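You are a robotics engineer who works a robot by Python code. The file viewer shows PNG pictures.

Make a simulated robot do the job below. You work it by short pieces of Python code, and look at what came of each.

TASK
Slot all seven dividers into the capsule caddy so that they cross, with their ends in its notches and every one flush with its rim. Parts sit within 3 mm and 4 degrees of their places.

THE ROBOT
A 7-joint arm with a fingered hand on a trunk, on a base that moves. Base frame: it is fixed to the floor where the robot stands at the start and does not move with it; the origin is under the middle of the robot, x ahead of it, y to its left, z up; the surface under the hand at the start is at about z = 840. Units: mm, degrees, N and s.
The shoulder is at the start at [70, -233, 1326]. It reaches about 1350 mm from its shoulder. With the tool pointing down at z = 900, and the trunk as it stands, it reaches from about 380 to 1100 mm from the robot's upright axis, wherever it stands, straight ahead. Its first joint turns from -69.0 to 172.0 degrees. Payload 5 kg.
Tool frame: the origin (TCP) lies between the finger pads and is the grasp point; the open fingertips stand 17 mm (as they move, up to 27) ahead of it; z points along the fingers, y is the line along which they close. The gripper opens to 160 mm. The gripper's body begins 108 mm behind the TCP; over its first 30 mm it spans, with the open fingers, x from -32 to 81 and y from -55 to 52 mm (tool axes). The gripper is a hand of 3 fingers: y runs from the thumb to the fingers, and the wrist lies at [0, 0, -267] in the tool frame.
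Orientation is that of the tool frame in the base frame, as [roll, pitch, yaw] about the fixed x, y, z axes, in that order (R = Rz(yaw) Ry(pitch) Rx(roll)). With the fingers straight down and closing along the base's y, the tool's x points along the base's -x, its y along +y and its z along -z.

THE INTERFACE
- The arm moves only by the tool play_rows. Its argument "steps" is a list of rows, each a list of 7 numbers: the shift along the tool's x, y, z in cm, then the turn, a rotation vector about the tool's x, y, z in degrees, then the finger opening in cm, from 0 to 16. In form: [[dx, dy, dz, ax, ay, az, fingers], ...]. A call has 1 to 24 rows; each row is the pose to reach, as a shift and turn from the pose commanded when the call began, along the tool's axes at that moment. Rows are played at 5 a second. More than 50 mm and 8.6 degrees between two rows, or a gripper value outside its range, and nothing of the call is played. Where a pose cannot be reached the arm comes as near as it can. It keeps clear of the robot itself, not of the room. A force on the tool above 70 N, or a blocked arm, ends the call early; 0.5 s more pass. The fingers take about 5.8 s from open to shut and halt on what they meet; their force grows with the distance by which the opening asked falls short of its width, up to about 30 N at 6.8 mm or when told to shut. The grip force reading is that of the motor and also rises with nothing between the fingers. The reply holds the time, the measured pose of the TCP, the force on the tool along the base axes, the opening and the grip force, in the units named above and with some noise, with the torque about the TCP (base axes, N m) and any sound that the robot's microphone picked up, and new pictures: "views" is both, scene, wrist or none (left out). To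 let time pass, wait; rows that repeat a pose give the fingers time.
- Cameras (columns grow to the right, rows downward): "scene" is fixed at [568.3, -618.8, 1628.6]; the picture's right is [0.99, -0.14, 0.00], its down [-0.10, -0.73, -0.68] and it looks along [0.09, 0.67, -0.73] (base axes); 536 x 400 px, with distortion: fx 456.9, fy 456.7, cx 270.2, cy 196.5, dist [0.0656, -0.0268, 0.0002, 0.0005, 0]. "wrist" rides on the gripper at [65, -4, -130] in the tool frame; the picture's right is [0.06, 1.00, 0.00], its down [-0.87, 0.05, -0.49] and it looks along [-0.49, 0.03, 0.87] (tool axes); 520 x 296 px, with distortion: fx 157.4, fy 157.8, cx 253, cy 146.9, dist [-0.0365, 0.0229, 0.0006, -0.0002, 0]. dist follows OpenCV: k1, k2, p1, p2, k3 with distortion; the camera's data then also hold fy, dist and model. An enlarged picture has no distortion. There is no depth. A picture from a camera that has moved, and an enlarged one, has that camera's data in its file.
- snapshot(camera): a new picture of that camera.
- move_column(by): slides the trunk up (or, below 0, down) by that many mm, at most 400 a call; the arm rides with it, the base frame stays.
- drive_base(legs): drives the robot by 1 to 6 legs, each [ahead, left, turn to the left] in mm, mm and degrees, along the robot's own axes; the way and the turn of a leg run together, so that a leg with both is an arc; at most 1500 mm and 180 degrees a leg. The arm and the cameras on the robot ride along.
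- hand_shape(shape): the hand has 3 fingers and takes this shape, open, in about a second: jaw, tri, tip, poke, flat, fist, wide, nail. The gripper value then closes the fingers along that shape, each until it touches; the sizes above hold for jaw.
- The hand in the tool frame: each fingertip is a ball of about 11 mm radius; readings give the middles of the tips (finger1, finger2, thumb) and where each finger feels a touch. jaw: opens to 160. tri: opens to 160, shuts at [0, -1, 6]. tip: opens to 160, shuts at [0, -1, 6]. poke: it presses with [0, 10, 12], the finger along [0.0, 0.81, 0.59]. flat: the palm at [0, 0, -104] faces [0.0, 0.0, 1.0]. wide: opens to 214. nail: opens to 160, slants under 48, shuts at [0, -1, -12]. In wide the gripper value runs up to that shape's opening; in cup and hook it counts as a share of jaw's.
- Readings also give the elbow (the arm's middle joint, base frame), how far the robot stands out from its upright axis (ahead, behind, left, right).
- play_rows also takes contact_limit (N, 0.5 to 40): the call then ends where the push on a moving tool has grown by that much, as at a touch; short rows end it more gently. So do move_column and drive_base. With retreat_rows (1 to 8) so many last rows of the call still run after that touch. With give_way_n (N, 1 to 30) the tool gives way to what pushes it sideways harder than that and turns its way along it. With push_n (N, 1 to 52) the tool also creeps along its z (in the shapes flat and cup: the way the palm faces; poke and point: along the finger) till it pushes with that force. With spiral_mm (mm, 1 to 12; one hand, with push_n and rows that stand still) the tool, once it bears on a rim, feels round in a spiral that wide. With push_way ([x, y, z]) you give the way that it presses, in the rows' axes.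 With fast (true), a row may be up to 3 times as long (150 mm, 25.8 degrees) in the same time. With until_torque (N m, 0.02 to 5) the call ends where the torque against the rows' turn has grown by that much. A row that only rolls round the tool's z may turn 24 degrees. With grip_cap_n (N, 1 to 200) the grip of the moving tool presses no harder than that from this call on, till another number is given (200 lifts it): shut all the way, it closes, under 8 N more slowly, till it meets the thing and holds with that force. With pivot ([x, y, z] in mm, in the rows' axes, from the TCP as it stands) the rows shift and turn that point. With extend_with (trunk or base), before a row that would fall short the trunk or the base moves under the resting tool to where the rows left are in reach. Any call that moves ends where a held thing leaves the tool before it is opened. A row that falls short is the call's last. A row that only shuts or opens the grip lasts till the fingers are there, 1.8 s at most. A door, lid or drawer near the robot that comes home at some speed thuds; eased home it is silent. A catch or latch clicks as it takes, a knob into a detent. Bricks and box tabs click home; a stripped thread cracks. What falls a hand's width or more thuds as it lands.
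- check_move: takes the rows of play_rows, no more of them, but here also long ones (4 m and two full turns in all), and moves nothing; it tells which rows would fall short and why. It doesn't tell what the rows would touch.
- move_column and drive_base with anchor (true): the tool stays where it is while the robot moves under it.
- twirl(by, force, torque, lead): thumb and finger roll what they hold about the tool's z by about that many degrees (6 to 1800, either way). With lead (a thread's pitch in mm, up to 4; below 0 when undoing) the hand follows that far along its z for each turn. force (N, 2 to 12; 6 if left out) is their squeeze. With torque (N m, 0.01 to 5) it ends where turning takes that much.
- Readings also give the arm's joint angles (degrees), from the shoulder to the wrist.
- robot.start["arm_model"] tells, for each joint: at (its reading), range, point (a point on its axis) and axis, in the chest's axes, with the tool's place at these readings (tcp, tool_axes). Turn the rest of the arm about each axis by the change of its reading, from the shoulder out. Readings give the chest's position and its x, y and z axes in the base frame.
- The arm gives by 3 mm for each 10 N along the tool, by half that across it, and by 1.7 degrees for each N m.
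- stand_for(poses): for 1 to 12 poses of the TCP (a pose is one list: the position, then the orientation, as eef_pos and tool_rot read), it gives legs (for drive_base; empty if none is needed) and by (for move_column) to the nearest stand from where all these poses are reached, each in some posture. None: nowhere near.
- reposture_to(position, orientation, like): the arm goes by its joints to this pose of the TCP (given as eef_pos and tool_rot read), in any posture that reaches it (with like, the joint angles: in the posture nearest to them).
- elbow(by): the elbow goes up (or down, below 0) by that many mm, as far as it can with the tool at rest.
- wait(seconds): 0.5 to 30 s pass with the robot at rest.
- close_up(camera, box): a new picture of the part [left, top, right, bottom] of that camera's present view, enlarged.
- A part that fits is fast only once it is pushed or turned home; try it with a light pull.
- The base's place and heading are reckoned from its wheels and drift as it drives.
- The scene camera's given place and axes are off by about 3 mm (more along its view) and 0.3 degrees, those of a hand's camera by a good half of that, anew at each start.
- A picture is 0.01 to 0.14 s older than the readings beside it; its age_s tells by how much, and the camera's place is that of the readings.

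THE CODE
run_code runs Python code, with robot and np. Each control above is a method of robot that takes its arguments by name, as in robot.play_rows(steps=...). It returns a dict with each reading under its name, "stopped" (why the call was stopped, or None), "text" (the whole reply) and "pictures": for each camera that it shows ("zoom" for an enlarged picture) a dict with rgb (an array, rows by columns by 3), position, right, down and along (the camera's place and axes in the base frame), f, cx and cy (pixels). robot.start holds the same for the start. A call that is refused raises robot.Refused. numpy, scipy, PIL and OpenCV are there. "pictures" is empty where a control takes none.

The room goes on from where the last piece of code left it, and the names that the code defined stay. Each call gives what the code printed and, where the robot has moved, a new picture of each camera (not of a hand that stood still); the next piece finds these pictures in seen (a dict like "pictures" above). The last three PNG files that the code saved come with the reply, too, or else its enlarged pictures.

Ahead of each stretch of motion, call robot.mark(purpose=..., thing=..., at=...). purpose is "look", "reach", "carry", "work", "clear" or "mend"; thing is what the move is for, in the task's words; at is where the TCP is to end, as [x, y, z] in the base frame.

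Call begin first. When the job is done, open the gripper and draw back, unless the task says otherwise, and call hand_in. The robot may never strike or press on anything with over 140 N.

Request:
begin()

```text
The code runs in /workdir/runs/start0.
clock: 0.0
eef_pos: [605.1, 341.0, 1095.0]
tool_rot: [-179.9, -0.1, 180.0]
contact_force: [-0.1, 0.5, -0.8]
moment: [0.0, 0.02, 0.0]
gripper_width: 159.8
grip_force: 0.1
shape: jaw
fingertips: [[14.7, 90.5, 7.0], [-15.1, 89.9, 8.3], [-0.1, -92.1, 5.5]]
joint angles: [108.4, -11.2, -94.3, 87.9, -82.7, 18.1, 99.5]
elbow: [581.8, -85.9, 1496.4]
trunk travel left (down, up): [-716.0, 224.0]
robot x, y, heading: [0.8, 0.3, -0.2]
stands out: [678.0, 280.0, 443.0, 314.0]
chest position: [6.9, -0.4, 1324.7]
chest axes: [[1.0, 0.0, -0.0046], [0.0, 1.0, 0.0001], [0.0046, -0.0001, 1.0]]
at 0 s; pictures: scene, wrist
```

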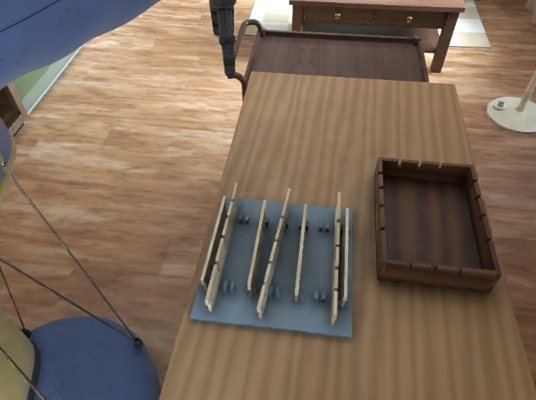

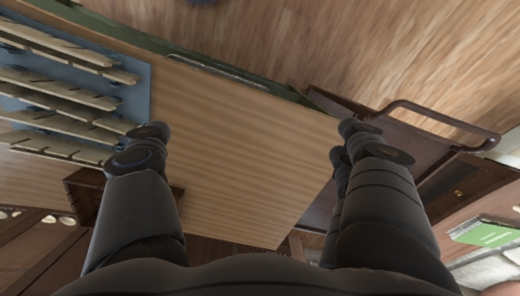

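```python
from PIL import Image
print(robot.start.keys())
print(robot.start['arm_model'])
for k,v in robot.start['pictures'].items():
    print(k,{a:b for a,b in v.items() if a!='rgb'})
z1=robot.close_up(camera='scene',box=[180,170,370,345])
z2=robot.close_up(camera='scene',box=[360,145,520,300])
for z in (z1,z2):
    print({a:(b if a!='rgb' else b.shape) for a,b in z['pictures']['zoom'].items()})
print(z1['text'])
```

```text
dict_keys(['stopped', 'text', 'clock', 'eef_pos', 'tool_rot', 'contact_force', 'moment', 'gripper_width', 'grip_force', 'shape', 'fingertips', 'joint angles', 'elbow', 'trunk travel left (down, up)', 'robot x, y, heading', 'stands out', 'chest position', 'chest axes', 'pictures', 'arm_model'])
{'at': [108.37, -11.15, -94.35, 87.86, -82.72, 18.09, 99.48], 'range': [[-66.0, 170.0], [-23.0, 147.0], [-147.0, 147.0], [2.0, 144.0], [-84.0, 84.0], [-115.0, 115.0], [-172.0, 172.0]], 'point': [[63.9, -145.1, 0.9], [63.9, -233.1, 0.9], [220.5, -200.5, 53.7], [580.0, -87.6, 171.8], [562.8, 336.1, 132.2], [592.4, 340.9, 42.9], [592.9, 340.9, -12.1]], 'axis': [[0.0, -1.0, 0.0001], [0.3195, -0.0001, -0.9476], [0.9297, 0.1934, 0.3134], [-0.3324, 0.0744, 0.9402], [0.935, 0.1568, 0.3182], [-0.1648, 0.9863, -0.0017], [0.0082, -0.0003, -1.0]], 'slides': [False, False, False, False, False, False, False], 'tcp': [594.6, 340.8, -223.8], 'tool_axes': [[-1.0, -0.0001, -0.0082], [-0.0001, 1.0, -0.0003], [0.0082, -0.0003, -1.0]]}
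scene {'position': array([ 568.3, -618.8, 1628.6]), 'right': array([ 0.9905, -0.1377,  0.    ]), 'down': array([-0.1011, -0.7269, -0.6793]), 'along': array([ 0.0935,  0.6728, -0.7339]), 'f': 456.9, 'cx': 270.2, 'cy': 196.5, 'fy': 456.7, 'dist': array([ 0.0656, -0.0268,  0.0002,  0.0005,  0.    ]), 'model': 'radial', 'age_s': 0.069}
wrist {'position': array([ 538.9,  337.4, 1224.8]), 'right': array([-6.170e-02,  9.981e-01, -9.000e-04]), 'down': array([0.87  , 0.0542, 0.49  ]), 'along': array([ 0.4891,  0.0295, -0.8717]), 'f': 157.4, 'cx': 253.0, 'cy': 146.9, 'fy': 157.8, 'dist': array([-0.0365,  0.0229,  0.0006, -0.0002,  0.    ]), 'model': 'radial', 'age_s': 0.07}
{'position': array([ 568.3, -618.8, 1628.6]), 'right': array([ 0.9905, -0.1377,  0.    ]), 'down': array([-0.1011, -0.7269, -0.6793]), 'along': array([ 0.0935,  0.6728, -0.7339]), 'f': 1038.4, 'cx': 257.1, 'cy': 60.1, 'age_s': 0.069, 'rgb': (396, 536, 3)}
{'position': array([ 568.3, -618.8, 1628.6]), 'right': array([ 0.9905, -0.1377,  0.    ]), 'down': array([-0.1011, -0.7269, -0.6793]), 'along': array([ 0.0935,  0.6728, -0.7339]), 'f': 1171.7, 'cx': -161.3, 'cy': 131.6, 'age_s': 0.069, 'rgb': (396, 536, 3)}
2.27 times; it has an f, cx and cy of its own
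at 0 s; pictures: 002_zoom.png, 003_zoom.png
```

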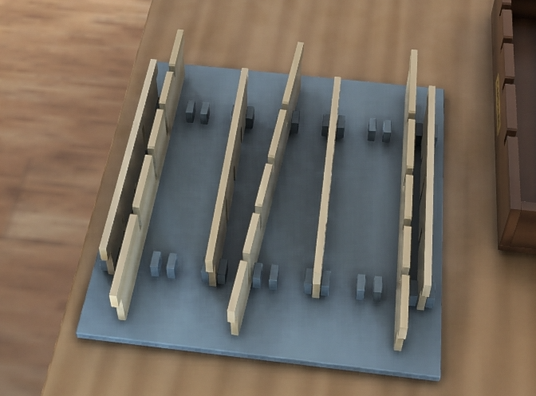

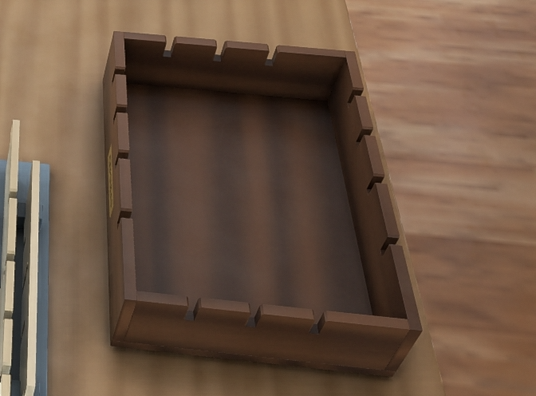

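```python
import cv2
def zoom(cam,box,name=None,scale=2):
    z=robot.close_up(camera=cam,box=box)['pictures']['zoom']
    if name:
        im=Image.fromarray(z['rgb']); im=im.resize((im.width*scale,im.height*scale),Image.BICUBIC); im.save(name)
    return z
Z={}
Z['a']=zoom('scene',[185,250,275,325],'a.png')
Z['b']=zoom('scene',[195,175,295,255],'b.png')
Z['c']=zoom('scene',[270,255,370,335],'c.png')
```

```text
at 0 s; pictures: a.png, b.png, c.png
```

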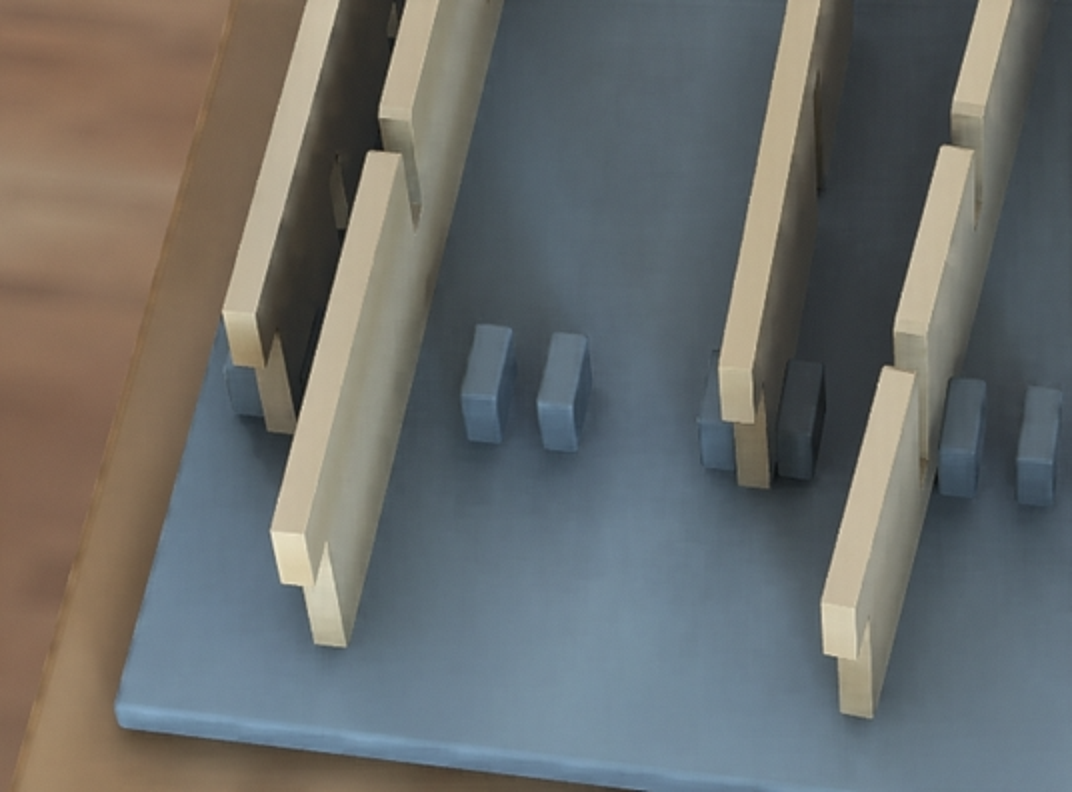

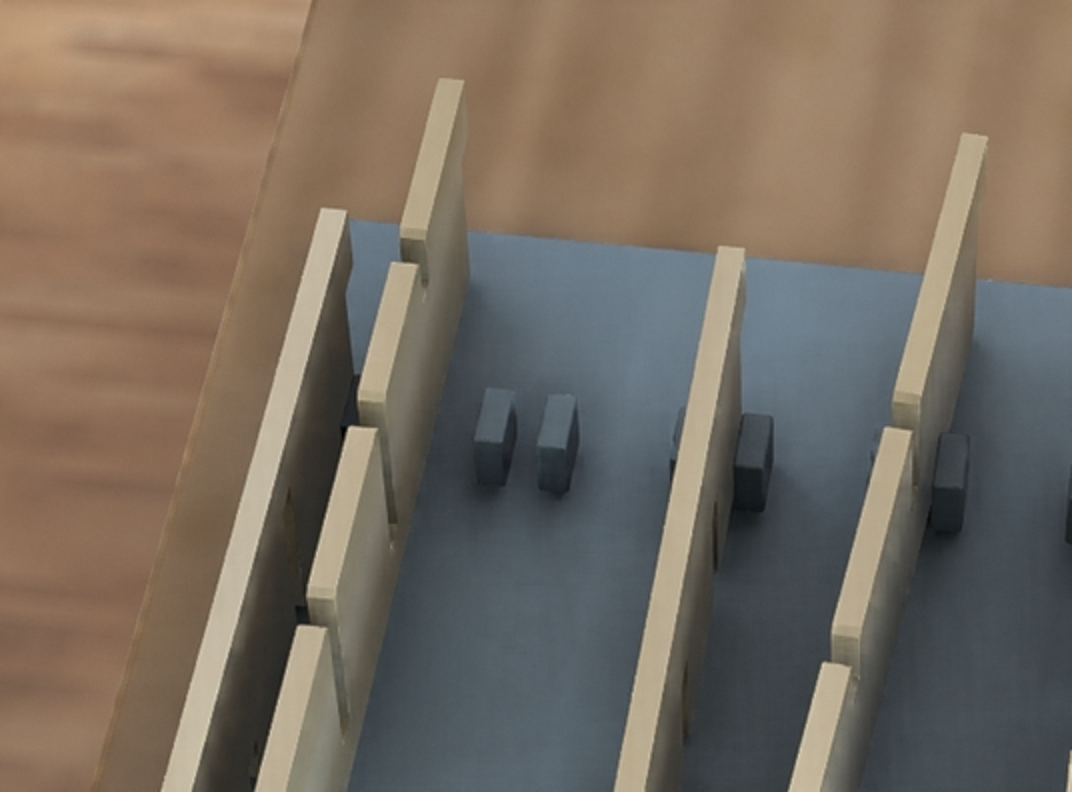

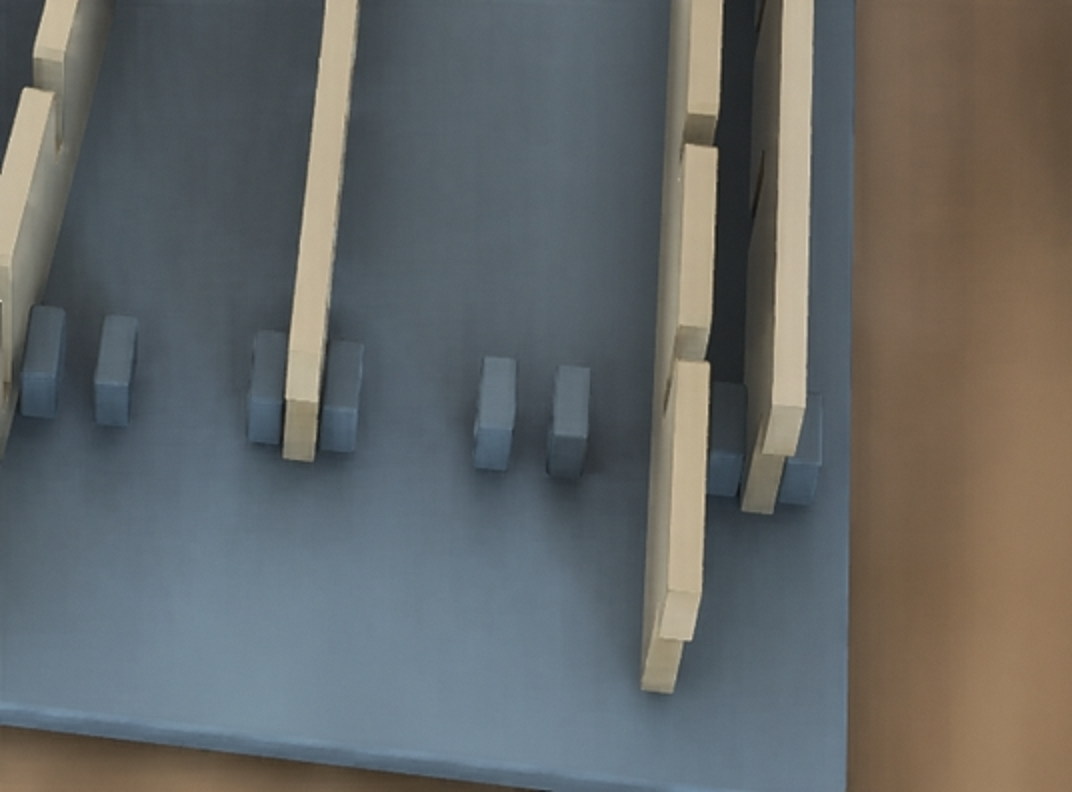

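```python
Z['d']=zoom('scene',[275,180,375,260],'d.png')
Z['e']=zoom('scene',[368,145,488,225],'e.png')
Z['f']=zoom('scene',[368,215,508,300],'f.png')
```

```text
at 0 s; pictures: d.png, e.png, f.png
```

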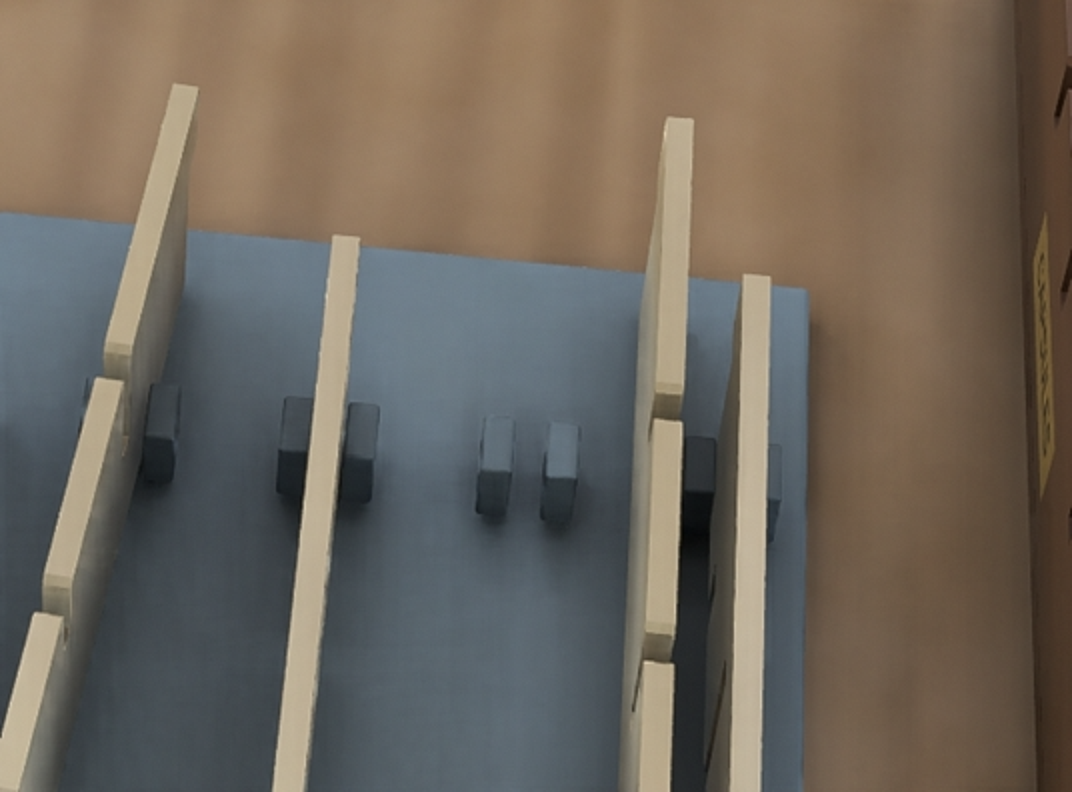

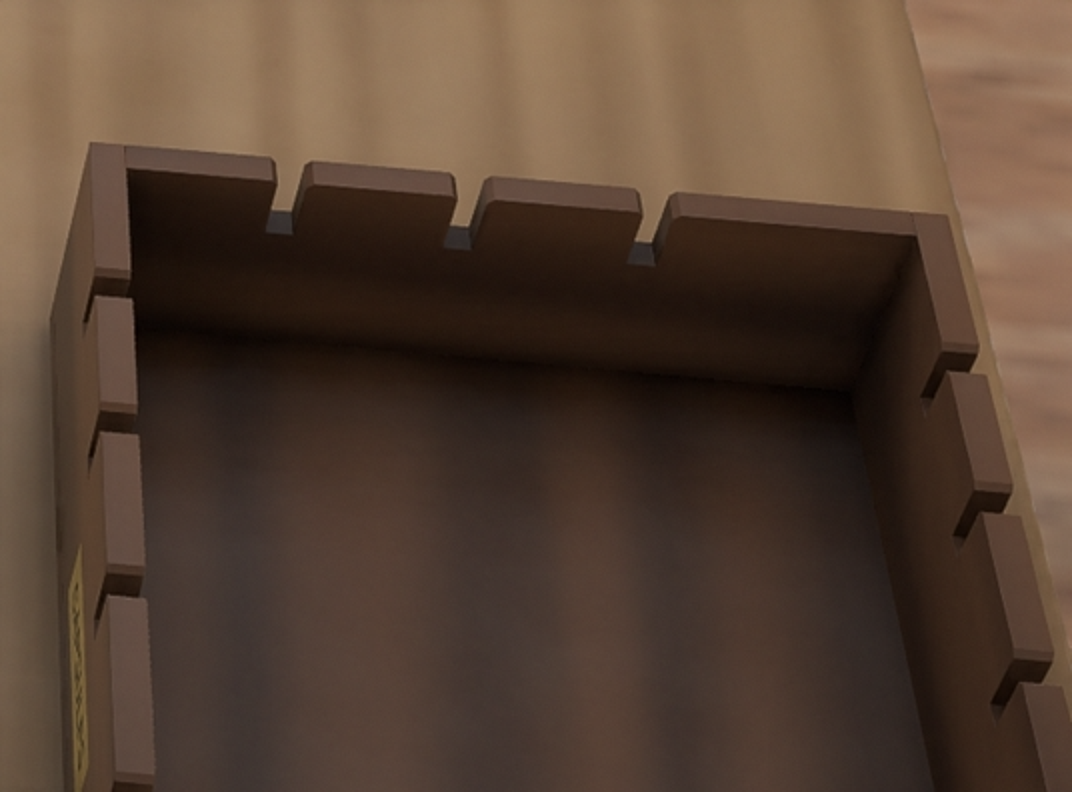

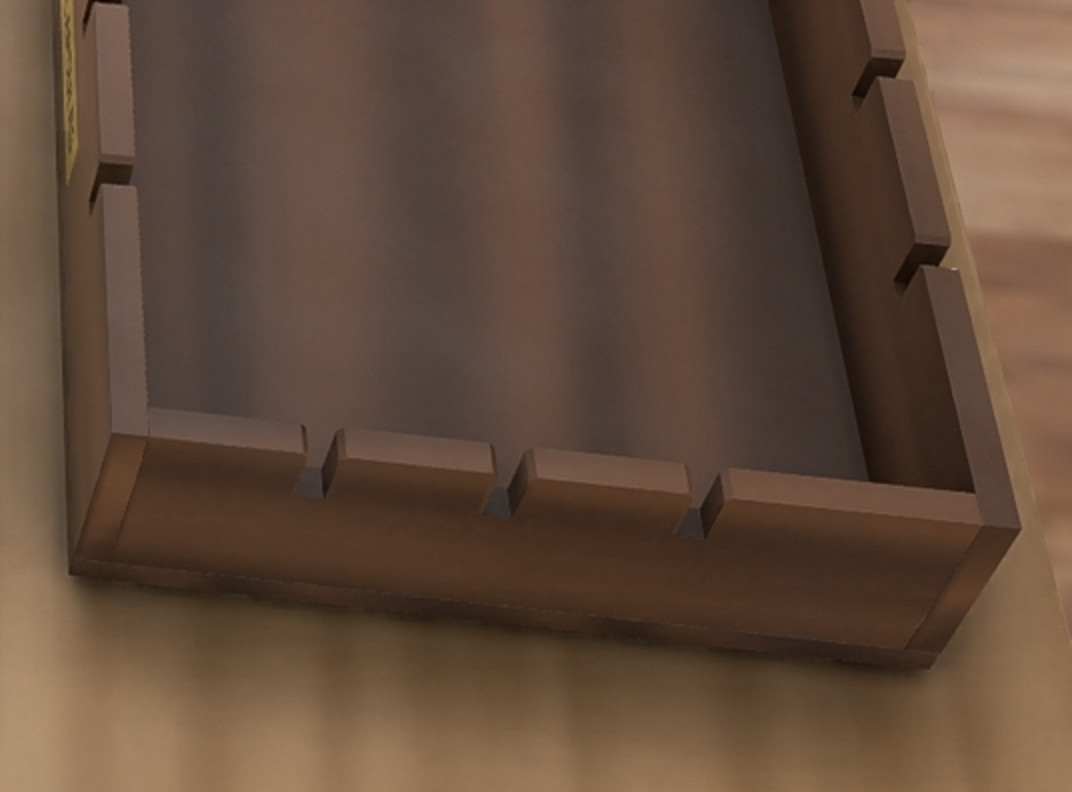

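```python
def ray(z,u,v,s=2):
    u=(u+0.5)/s-0.5; v=(v+0.5)/s-0.5
    if 'dist' in z:
        K=np.array([[z['f'],0,z['cx']],[0,z['fy'],z['cy']],[0,0,1]])
        x,y=cv2.undistortPoints(np.array([[[u,v]]],float),K,np.array(z['dist']))[0,0]
    else:
        x=(u-z['cx'])/z['f']; y=(v-z['cy'])/z['f']
    d=np.array(z['along'])+x*np.array(z['right'])+y*np.array(z['down'])
    return np.array(z['position'],float),d/np.linalg.norm(d)
def onz(z,u,v,h,s=2):
    o,d=ray(z,u,v,s); return o+d*(h-o[2])/d[2]
def proj(z,P,s=2):
    P=np.atleast_2d(np.array(P,float))-z['position']
    M=np.array([z['right'],z['down'],z['along']]).T
    c=np.linalg.solve(M,P.T).T
    x=c[:,0]/c[:,2]; y=c[:,1]/c[:,2]
    fy=z['f']
    if 'dist' in z:
        k1,k2,p1,p2,k3=z['dist']; r2=x*x+y*y; k=1+k1*r2+k2*r2*r2+k3*r2**3
        x,y=x*k+2*p1*x*y+p2*(r2+2*x*x), y*k+p1*(r2+2*y*y)+2*p2*x*y; fy=z['fy']
    return np.c_[(x*z['f']+z['cx']+0.5)*s-0.5,(y*fy+z['cy']+0.5)*s-0.5]
def height(z,bot,top,h0):
    b=onz(z,*bot,h0); o,d=ray(z,*top)
    t=np.dot(b[:2]-o[:2],d[:2])/np.dot(d[:2],d[:2]); return b,o+t*d
np.set_printoptions(precision=1,suppress=True)
print('caddy',height(Z['f'],(69,573),(111,433),840),height(Z['f'],(931,668),(1021,529),840))
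print('rack',height(Z['a'],(120,727),(115,706),840))
W0=zoom('wrist',[0,0,200,190],'w0.png')
W1=zoom('wrist',[40,140,200,240],'w1.png')
```

```text
caddy (array([ 848.5, -151.1,  840. ]), array([ 848.2, -150.9,  902.4])) (array([1055.3, -208. ,  840. ]), array([1055.1, -207.8,  902.8]))
rack (array([ 477.4, -185.5,  840. ]), array([ 477.5, -185.5,  847.6]))
at 0 s; pictures: w0.png, w1.png
```

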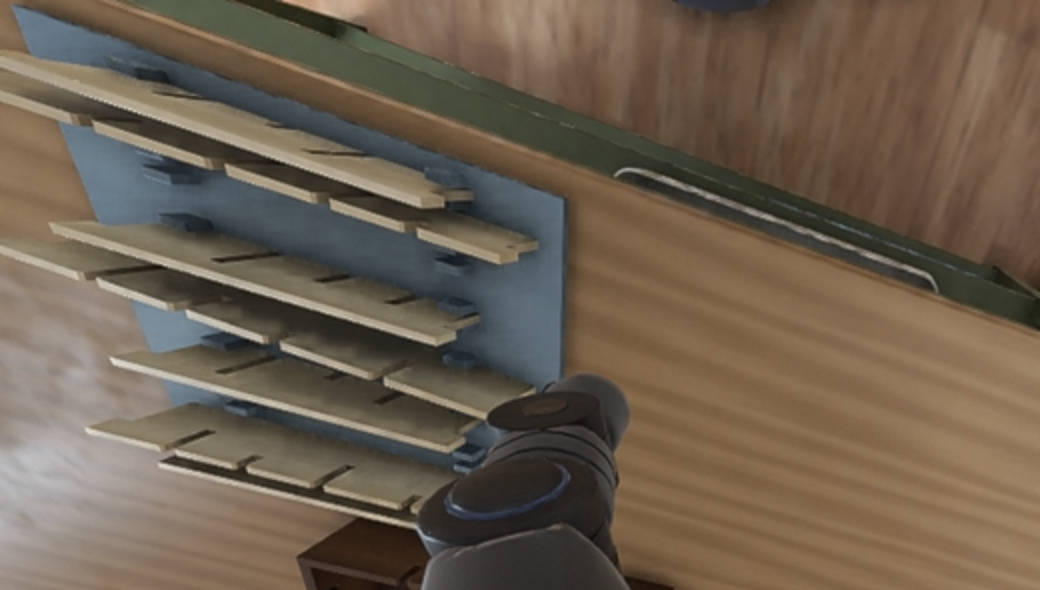

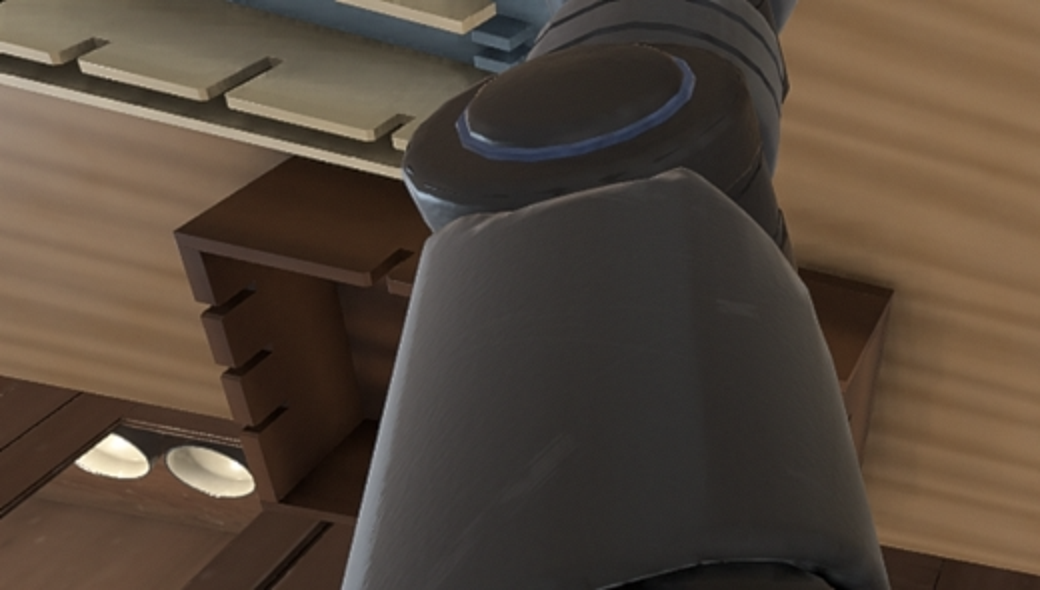

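```python
W={}
W['a']=zoom('wrist',[0,5,90,60],'wa.png')
W['b']=zoom('wrist',[60,35,160,95],'wb.png')
W['c']=zoom('wrist',[0,60,100,120],'wc.png')
for k in W: print({a:(b if a!='rgb' else b.shape) for a,b in W[k].items()})
```

```text
{'position': array([ 538.9,  337.4, 1224.8]), 'right': array([-0.1,  1. , -0. ]), 'down': array([0.9, 0.1, 0.5]), 'along': array([ 0.5,  0. , -0.9]), 'f': 798.0, 'cx': 1274.8, 'cy': 711.6, 'age_s': 0.07, 'rgb': (295, 520, 3)}
{'position': array([ 538.9,  337.4, 1224.8]), 'right': array([-0.1,  1. , -0. ]), 'down': array([0.9, 0.1, 0.5]), 'along': array([ 0.5,  0. , -0.9]), 'f': 755.4, 'cx': 948.5, 'cy': 544.1, 'age_s': 0.07, 'rgb': (295, 520, 3)}
{'position': array([ 538.9,  337.4, 1224.8]), 'right': array([-0.1,  1. , -0. ]), 'down': array([0.9, 0.1, 0.5]), 'along': array([ 0.5,  0. , -0.9]), 'f': 753.2, 'cx': 1209.1, 'cy': 419.3, 'age_s': 0.07, 'rgb': (295, 520, 3)}
at 0 s; pictures: wa.png, wb.png, wc.png
```

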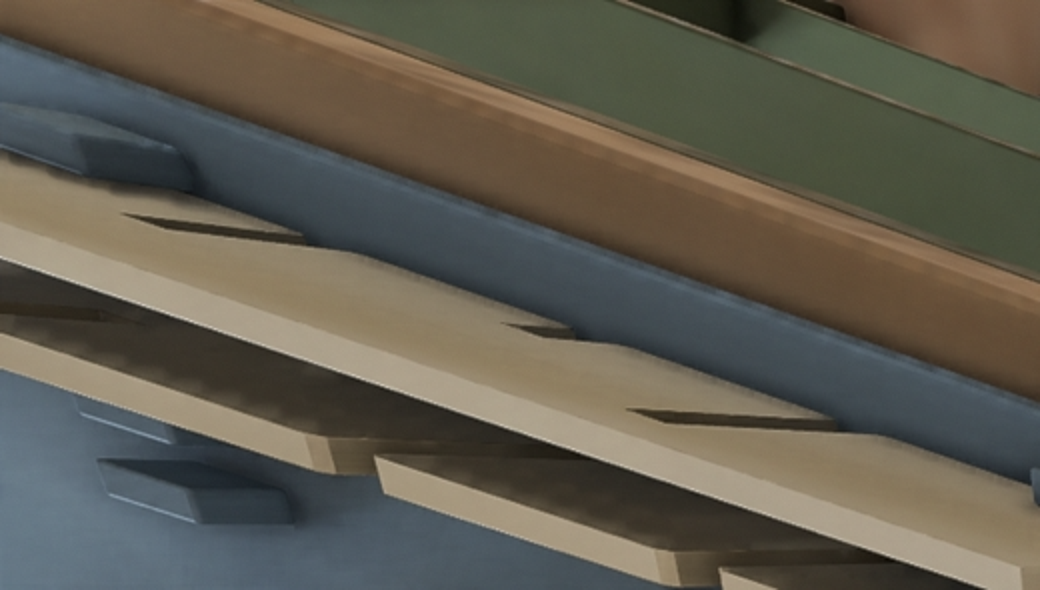

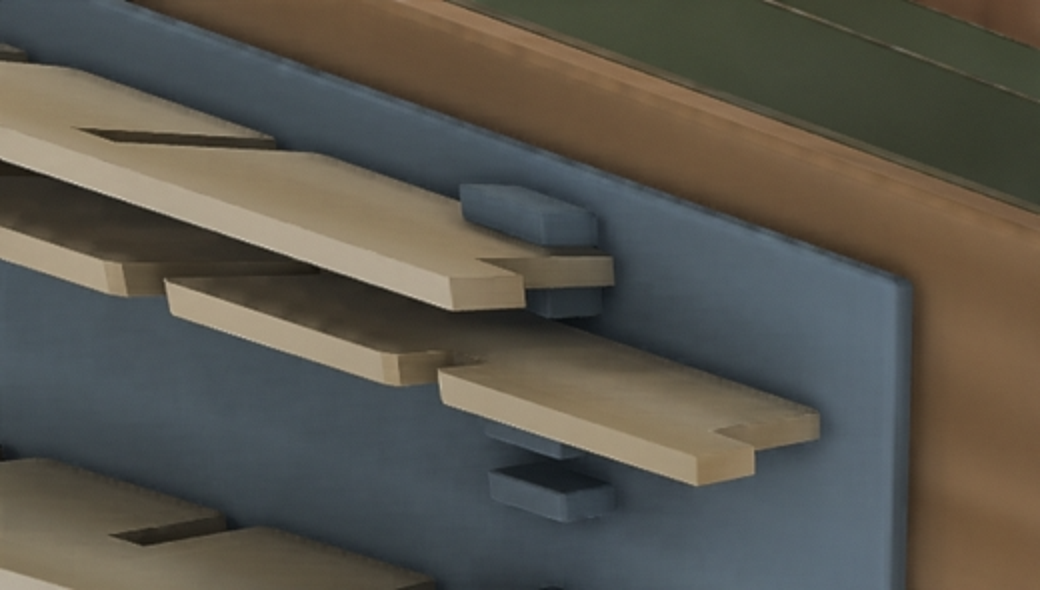

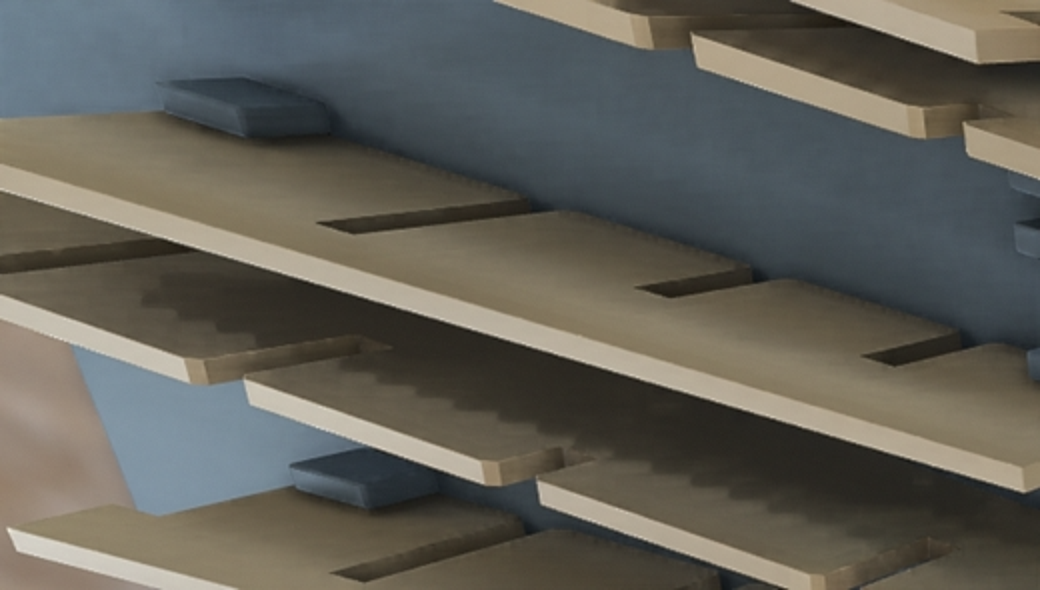

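```python
W['d']=zoom('wrist',[55,80,155,140],'wd.png')
W['e']=zoom('wrist',[0,105,100,165],'we.png')
W['f']=zoom('wrist',[45,115,145,175],'wf.png')
```

```text
at 0 s; pictures: wd.png, we.png, wf.png
```

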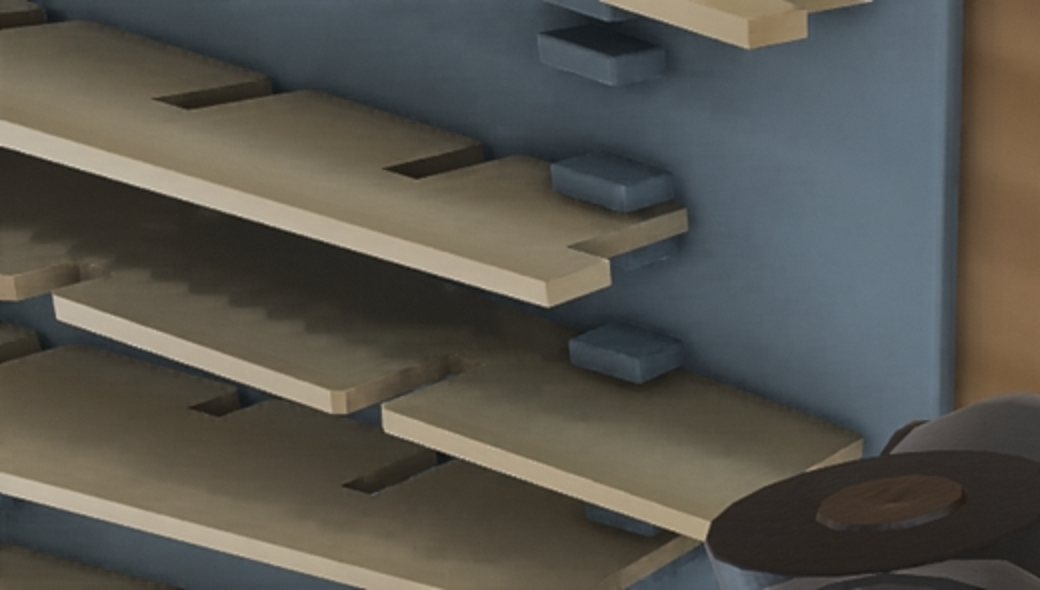

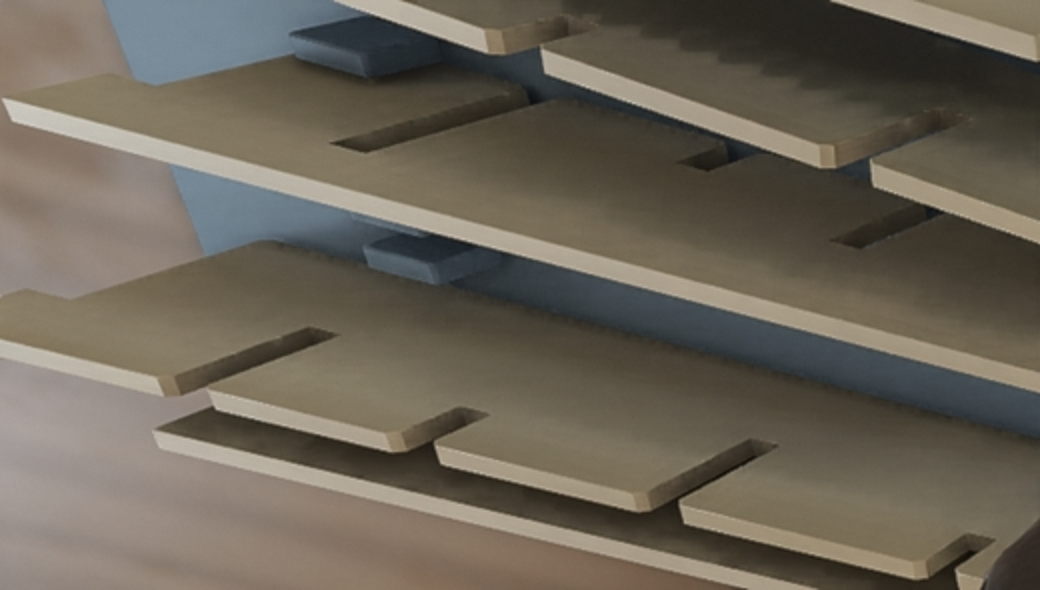

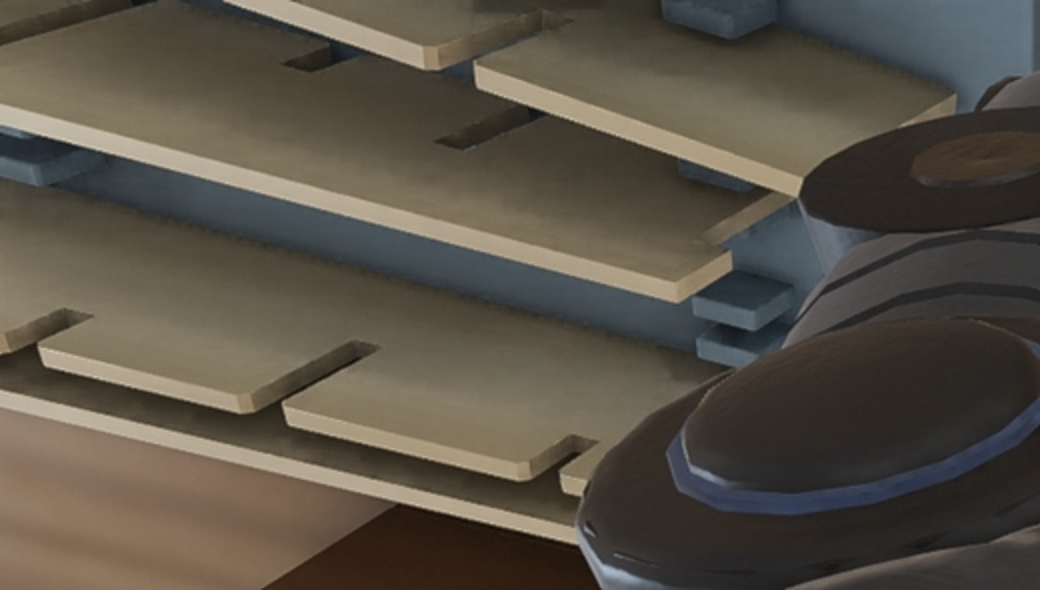

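```python
def tri(*obs):
    A=np.zeros((3,3));b=np.zeros(3);R=[]
    for z,u,v in obs:
        o,d=ray(z,u,v);M=np.eye(3)-np.outer(d,d);A+=M;b+=M@o;R.append((o,M))
    p=np.linalg.solve(A,b); return p,[round(float(np.linalg.norm(M@(p-o))),1) for o,M in R]
print('S1 far top',tri((Z['b'],321,208),(W['b'],449,278)),tri((Z['b'],347,210),(W['b'],452,310)))
print('L1 far top',tri((Z['b'],439,78),(W['b'],696,456)),tri((Z['b'],465,80),(W['b'],697,486)))
print('S2 far top',tri((Z['b'],719,246),(W['d'],548,281)),tri((Z['b'],745,248),(W['d'],550,306)))
print('S3 far top',tri((Z['d'],333,235),(W['f'],676,281)),tri((Z['d'],360,237),(W['f'],678,302)))
print('S3 near top',tri((Z['c'],291,348),(W['e'],2,98)),tri((Z['c'],324,350),(W['e'],10,121)))
print('S4 near top',tri((Z['c'],772,404),(W['e'],153,430)),tri((Z['c'],805,406),(W['e'],159,447)))
print('caddy near-left top',tri((Z['f'],111,433),(W1,174,232)))
print('caddy far-left bot',tri((Z['e'],51,315),(W1,893,290)))
for n,z,b,t in [('S1',Z['a'],(266,431),(223,311)),('L1',Z['a'],(314,644),(271,530)),('S2',Z['a'],(739,486),(720,366)),('L2',Z['a'],(841,714),(822,601)),('L3',Z['c'],(641,690),(667,590)),('S4',Z['c'],(743,511),(772,404))]:
    print(n,onz(z,*b,848),onz(z,*t,903))
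```

```text
S1 far top (array([561.2,  64.1, 900.8]), [0.9, 0.9]) (array([566.8,  62.6, 901. ]), [0.9, 0.9])
L1 far top (array([590.3, 100.5, 900.8]), [0.9, 0.9]) (array([596. ,  98.9, 900.9]), [0.9, 0.9])
S2 far top (array([646.2,  41. , 900.9]), [0.8, 0.8]) (array([651.7,  39.5, 901. ]), [0.8, 0.8])
S3 far top (array([730.8,  17.5, 901.4]), [0.7, 0.7]) (array([736.5,  16. , 901.6]), [0.8, 0.8])
S3 near top (array([ 674.4, -187.9,  901.8]), [0.4, 0.4]) (array([ 680. , -189.5,  902.1]), [0.1, 0.1])
S4 near top (array([ 759. , -211.3,  901.7]), [0.6, 0.6]) (array([ 764.3, -212.8,  901.9]), [0.1, 0.1])
caddy near-left top (array([ 848.5, -151.4,  903.8]), [0.7, 0.7])
caddy far-left bot (array([927.7, 135.2, 841.7]), [0.3, 0.3])
S1 [ 506.3 -133.6  848. ] [ 504.2 -142.6  903. ]
L1 [ 512.9 -178.4  848. ] [ 510.7 -187.   903. ]
S2 [ 591.4 -157.   848. ] [ 589.  -165.6  903. ]
L2 [ 604.3 -204.8  848. ] [ 601.1 -213.1  903. ]
L3 [ 733.5 -236.9  848. ] [ 730.7 -245.8  903. ]
S4 [ 761.3 -203.3  848. ] [ 758.1 -212.2  903. ]
at 0 s; pictures: none, as the robot has not moved
```

```python
th=np.radians(15.35); U=np.array([np.cos(th),-np.sin(th),0]); V=np.array([np.sin(th),np.cos(th),0])
def uv(p): return np.array([p@U,p@V,p[2]])
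H=901.5
ends={'S1':((Z['a'],223,311),(Z['a'],256,313),(Z['b'],321,208),(Z['b'],347,210)),
'L1':((Z['a'],271,530),(Z['a'],305,533),(Z['b'],439,78),(Z['b'],465,80)),
'S2':((Z['a'],720,366),(Z['a'],753,368),(Z['b'],719,246),(Z['b'],745,248)),
'L2':((Z['a'],822,601),(Z['a'],856,604),(Z['b'],962,133),(Z['b'],988,136)),
'S3':((Z['c'],291,348),(Z['c'],324,350),(Z['d'],333,235),(Z['d'],360,237)),
'L3':((Z['c'],667,590),(Z['c'],701,592),(Z['d'],667,117),(Z['d'],694,119)),
'S4':((Z['c'],772,404),(Z['c'],805,406),(Z['d'],743,274),(Z['d'],771,276))}
for n,e in ends.items():
    print(n,*[uv(onz(*a,H))[:2] for a in e])
Hc=902.5
print('corners',*[uv(onz(*a,Hc))[:2] for a in [(Z['f'],111,433),(Z['f'],1021,529),(Z['e'],90,142),(Z['e'],947,214)]])
print('inner',*[uv(onz(*a,Hc))[:2] for a in [(Z['f'],148,408),(Z['f'],974,493),(Z['e'],127,167),(Z['e'],917,235)]])
print('near notches',*[uv(onz(Z['f'],*a,Hc))[:2] for a in [(301,424),(345,429),(489,444),(533,449),(684,464),(728,469)]])
print('far notches',*[uv(onz(Z['e'],*a,Hc))[:2] for a in [(270,157),(313,161),(450,173),(493,177),(634,188),(678,192)]])
print('left',*[uv(onz(*a,Hc))[:2] for a in [(Z['f'],119,187),(Z['f'],117,155),(Z['e'],128,599),(Z['e'],125,565),(Z['e'],119,435),(Z['e'],117,403),(Z['e'],114,299),(Z['e'],112,269)]])
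print('right',*[uv(onz(*a,Hc))[:2] for a in [(Z['f'],940,269),(Z['f'],931,235),(Z['e'],1042,686),(Z['e'],1032,650),(Z['e'],1001,516),(Z['e'],992,482),(Z['e'],966,375),(Z['e'],958,343)]])
print('L1',*[uv(onz(*a,H))[:2] for a in [(Z['a'],384,154),(Z['a'],396,108),(Z['b'],312,628),(Z['b'],323,588),(Z['b'],362,429),(Z['b'],373,392),(Z['b'],404,264),(Z['b'],414,229)]])
print('L2',*[uv(onz(*a,H))[:2] for a in [(Z['a'],898,372),(Z['a'],911,322),(Z['a'],958,149),(Z['a'],968,104),(Z['b'],835,666),(Z['b'],847,626),(Z['b'],897,431),(Z['b'],907,393)]])
print('L3',*[uv(onz(*a,H))[:2] for a in [(Z['c'],693,364),(Z['c'],695,320),(Z['c'],702,148),(Z['c'],704,103),(Z['d'],658,663),(Z['d'],660,622),(Z['d'],667,422),(Z['d'],669,383)]])
```

```text
S1 [523.6  -3.2] [529.4  -2.8] [523.6 209.4] [529.3 209.6]
L1 [541.6 -44.4] [547.5 -44.2] [542.  252.1] [547.9 252.3]
S2 [611.6  -2.9] [617.4  -2.5] [611.7 209.5] [617.4 209.7]
L2 [636.  -45.5] [641.7 -45.3] [660.6 250.3] [666.5 250.1]
S3 [699.7  -2.8] [705.8  -2.4] [699.6 209.7] [705.4 209.8]
L3 [769.8 -42.8] [775.8 -42.4] [770.1 254.3] [776.1 254.4]
S4 [787.4  -3.1] [793.3  -2.7] [787.6 209.8] [793.6 210. ]
corners [857.9  79. ] [1072.6   79.1] [858.6 377.6] [1073.1  378.3]
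inner [867.2  87.6] [1063.5   88.2] [867.8 369.2] [1064.3  369.4]
near notches [904.1  87.7] [914.7  87.6] [949.1  87.6] [959.6  87.5] [995.4  87.8] [1005.7   87.7]
far notches [904.3 377.8] [915.2 377.7] [949.6 377.6] [960.4 377.5] [995.6 377.9] [1006.6  377.9]
left [862.6 156.8] [862.5 167.6] [862.9 219.8] [862.6 230.4] [862.6 272.8] [862.4 283.6] [862.9 319.9] [862.8 330.7]
right [1068.2  156.9] [1068.   167.9] [1068.5  219.9] [1068.2  230.8] [1068.4  273. ] [1068.2  284. ] [1068.2  320. ] [1068.1  331.2]
L1 [544.6  32.8] [544.7  42.9] [544.7  95.5] [544.9 105.8] [544.7 148.4] [545.  158.7] [544.7 195.5] [545.  205.9]
L2 [642.4  -0.1] [643.3  10.2] [646.7  47.2] [647.2  57.1] [650.6  99.7] [651.8 110. ] [656.  162.4] [657. 173.]
L3 [772.9   3.4] [772.9  12.8] [773.   50.7] [773.1  61. ] [772.7 103.9] [772.8 114.1] [772.7 166.5] [772.8 177.2]
at 0 s; pictures: none, as the robot has not moved
```

```python
def P(u,v,z): return U*u+V*v+np.array([0,0,z])
D={'S1':((526.5,-3),(526.5,209.5)),'L1':((544.6,-44.3),(544.9,252.2)),'S2':((614.5,-2.7),(614.5,209.6)),'L2':((638.9,-45.4),(663.5,250.2)),
'S3':((702.6,-2.6),(702.5,209.8)),'L3':((772.8,-42.6),(773.1,254.3)),'S4':((790.4,-2.9),(790.6,209.9))}
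def rect(z,n,sc=3,top=901.5):
    a=P(*D[n][0],top);b=P(*D[n][1],top);e=(b-a)/np.linalg.norm(b-a);nn=np.array([e[1],-e[0],0])
    sg=np.sign((z['position']-a)@nn); a=a+nn*sg*3
    s=np.arange(-10,310,1/sc);h=np.arange(-6,60,1/sc)
    S,Hh=np.meshgrid(s,h);pts=a+S[...,None]*e-Hh[...,None]*np.array([0,0,1])
    q=proj(z,pts.reshape(-1,3),1).reshape(*S.shape,2).astype(np.float32)
    im=cv2.remap(z['rgb'],q[...,0],q[...,1],cv2.INTER_CUBIC)
    m=(q[...,0]>1)&(q[...,0]<z['rgb'].shape[1]-2)&(q[...,1]>1)&(q[...,1]<z['rgb'].shape[0]-2)
    return im,m
def mosaic(zs,n,**k):
    acc=0;w=0
    for z in zs:
        im,m=rect(z,n,**k);acc=acc+im*m[...,None].astype(float);w=w+m[...,None]
    im=np.clip(acc/np.maximum(w,1),0,255); im=(255*(im/255)**0.7).astype(np.uint8).copy()
    for d in range(0,60,10): cv2.line(im,(0,(d+6)*3),(12,(d+6)*3),(255,0,0),1)
    cv2.putText(im,n,(900,30),0,0.8,(255,0,0),2)
    return im
Image.fromarray(np.vstack([mosaic(W.values(),n) for n in ['L1','L2','L3','S1','S2','S3']])).save('r1.png')
Image.fromarray(np.vstack([mosaic([Z[k] for k in 'abcd'],n) for n in ['L1','L2','L3','S1','S2','S4']])).save('r2.png')
```

```text
at 0 s; pictures: r1.png, r2.png
```

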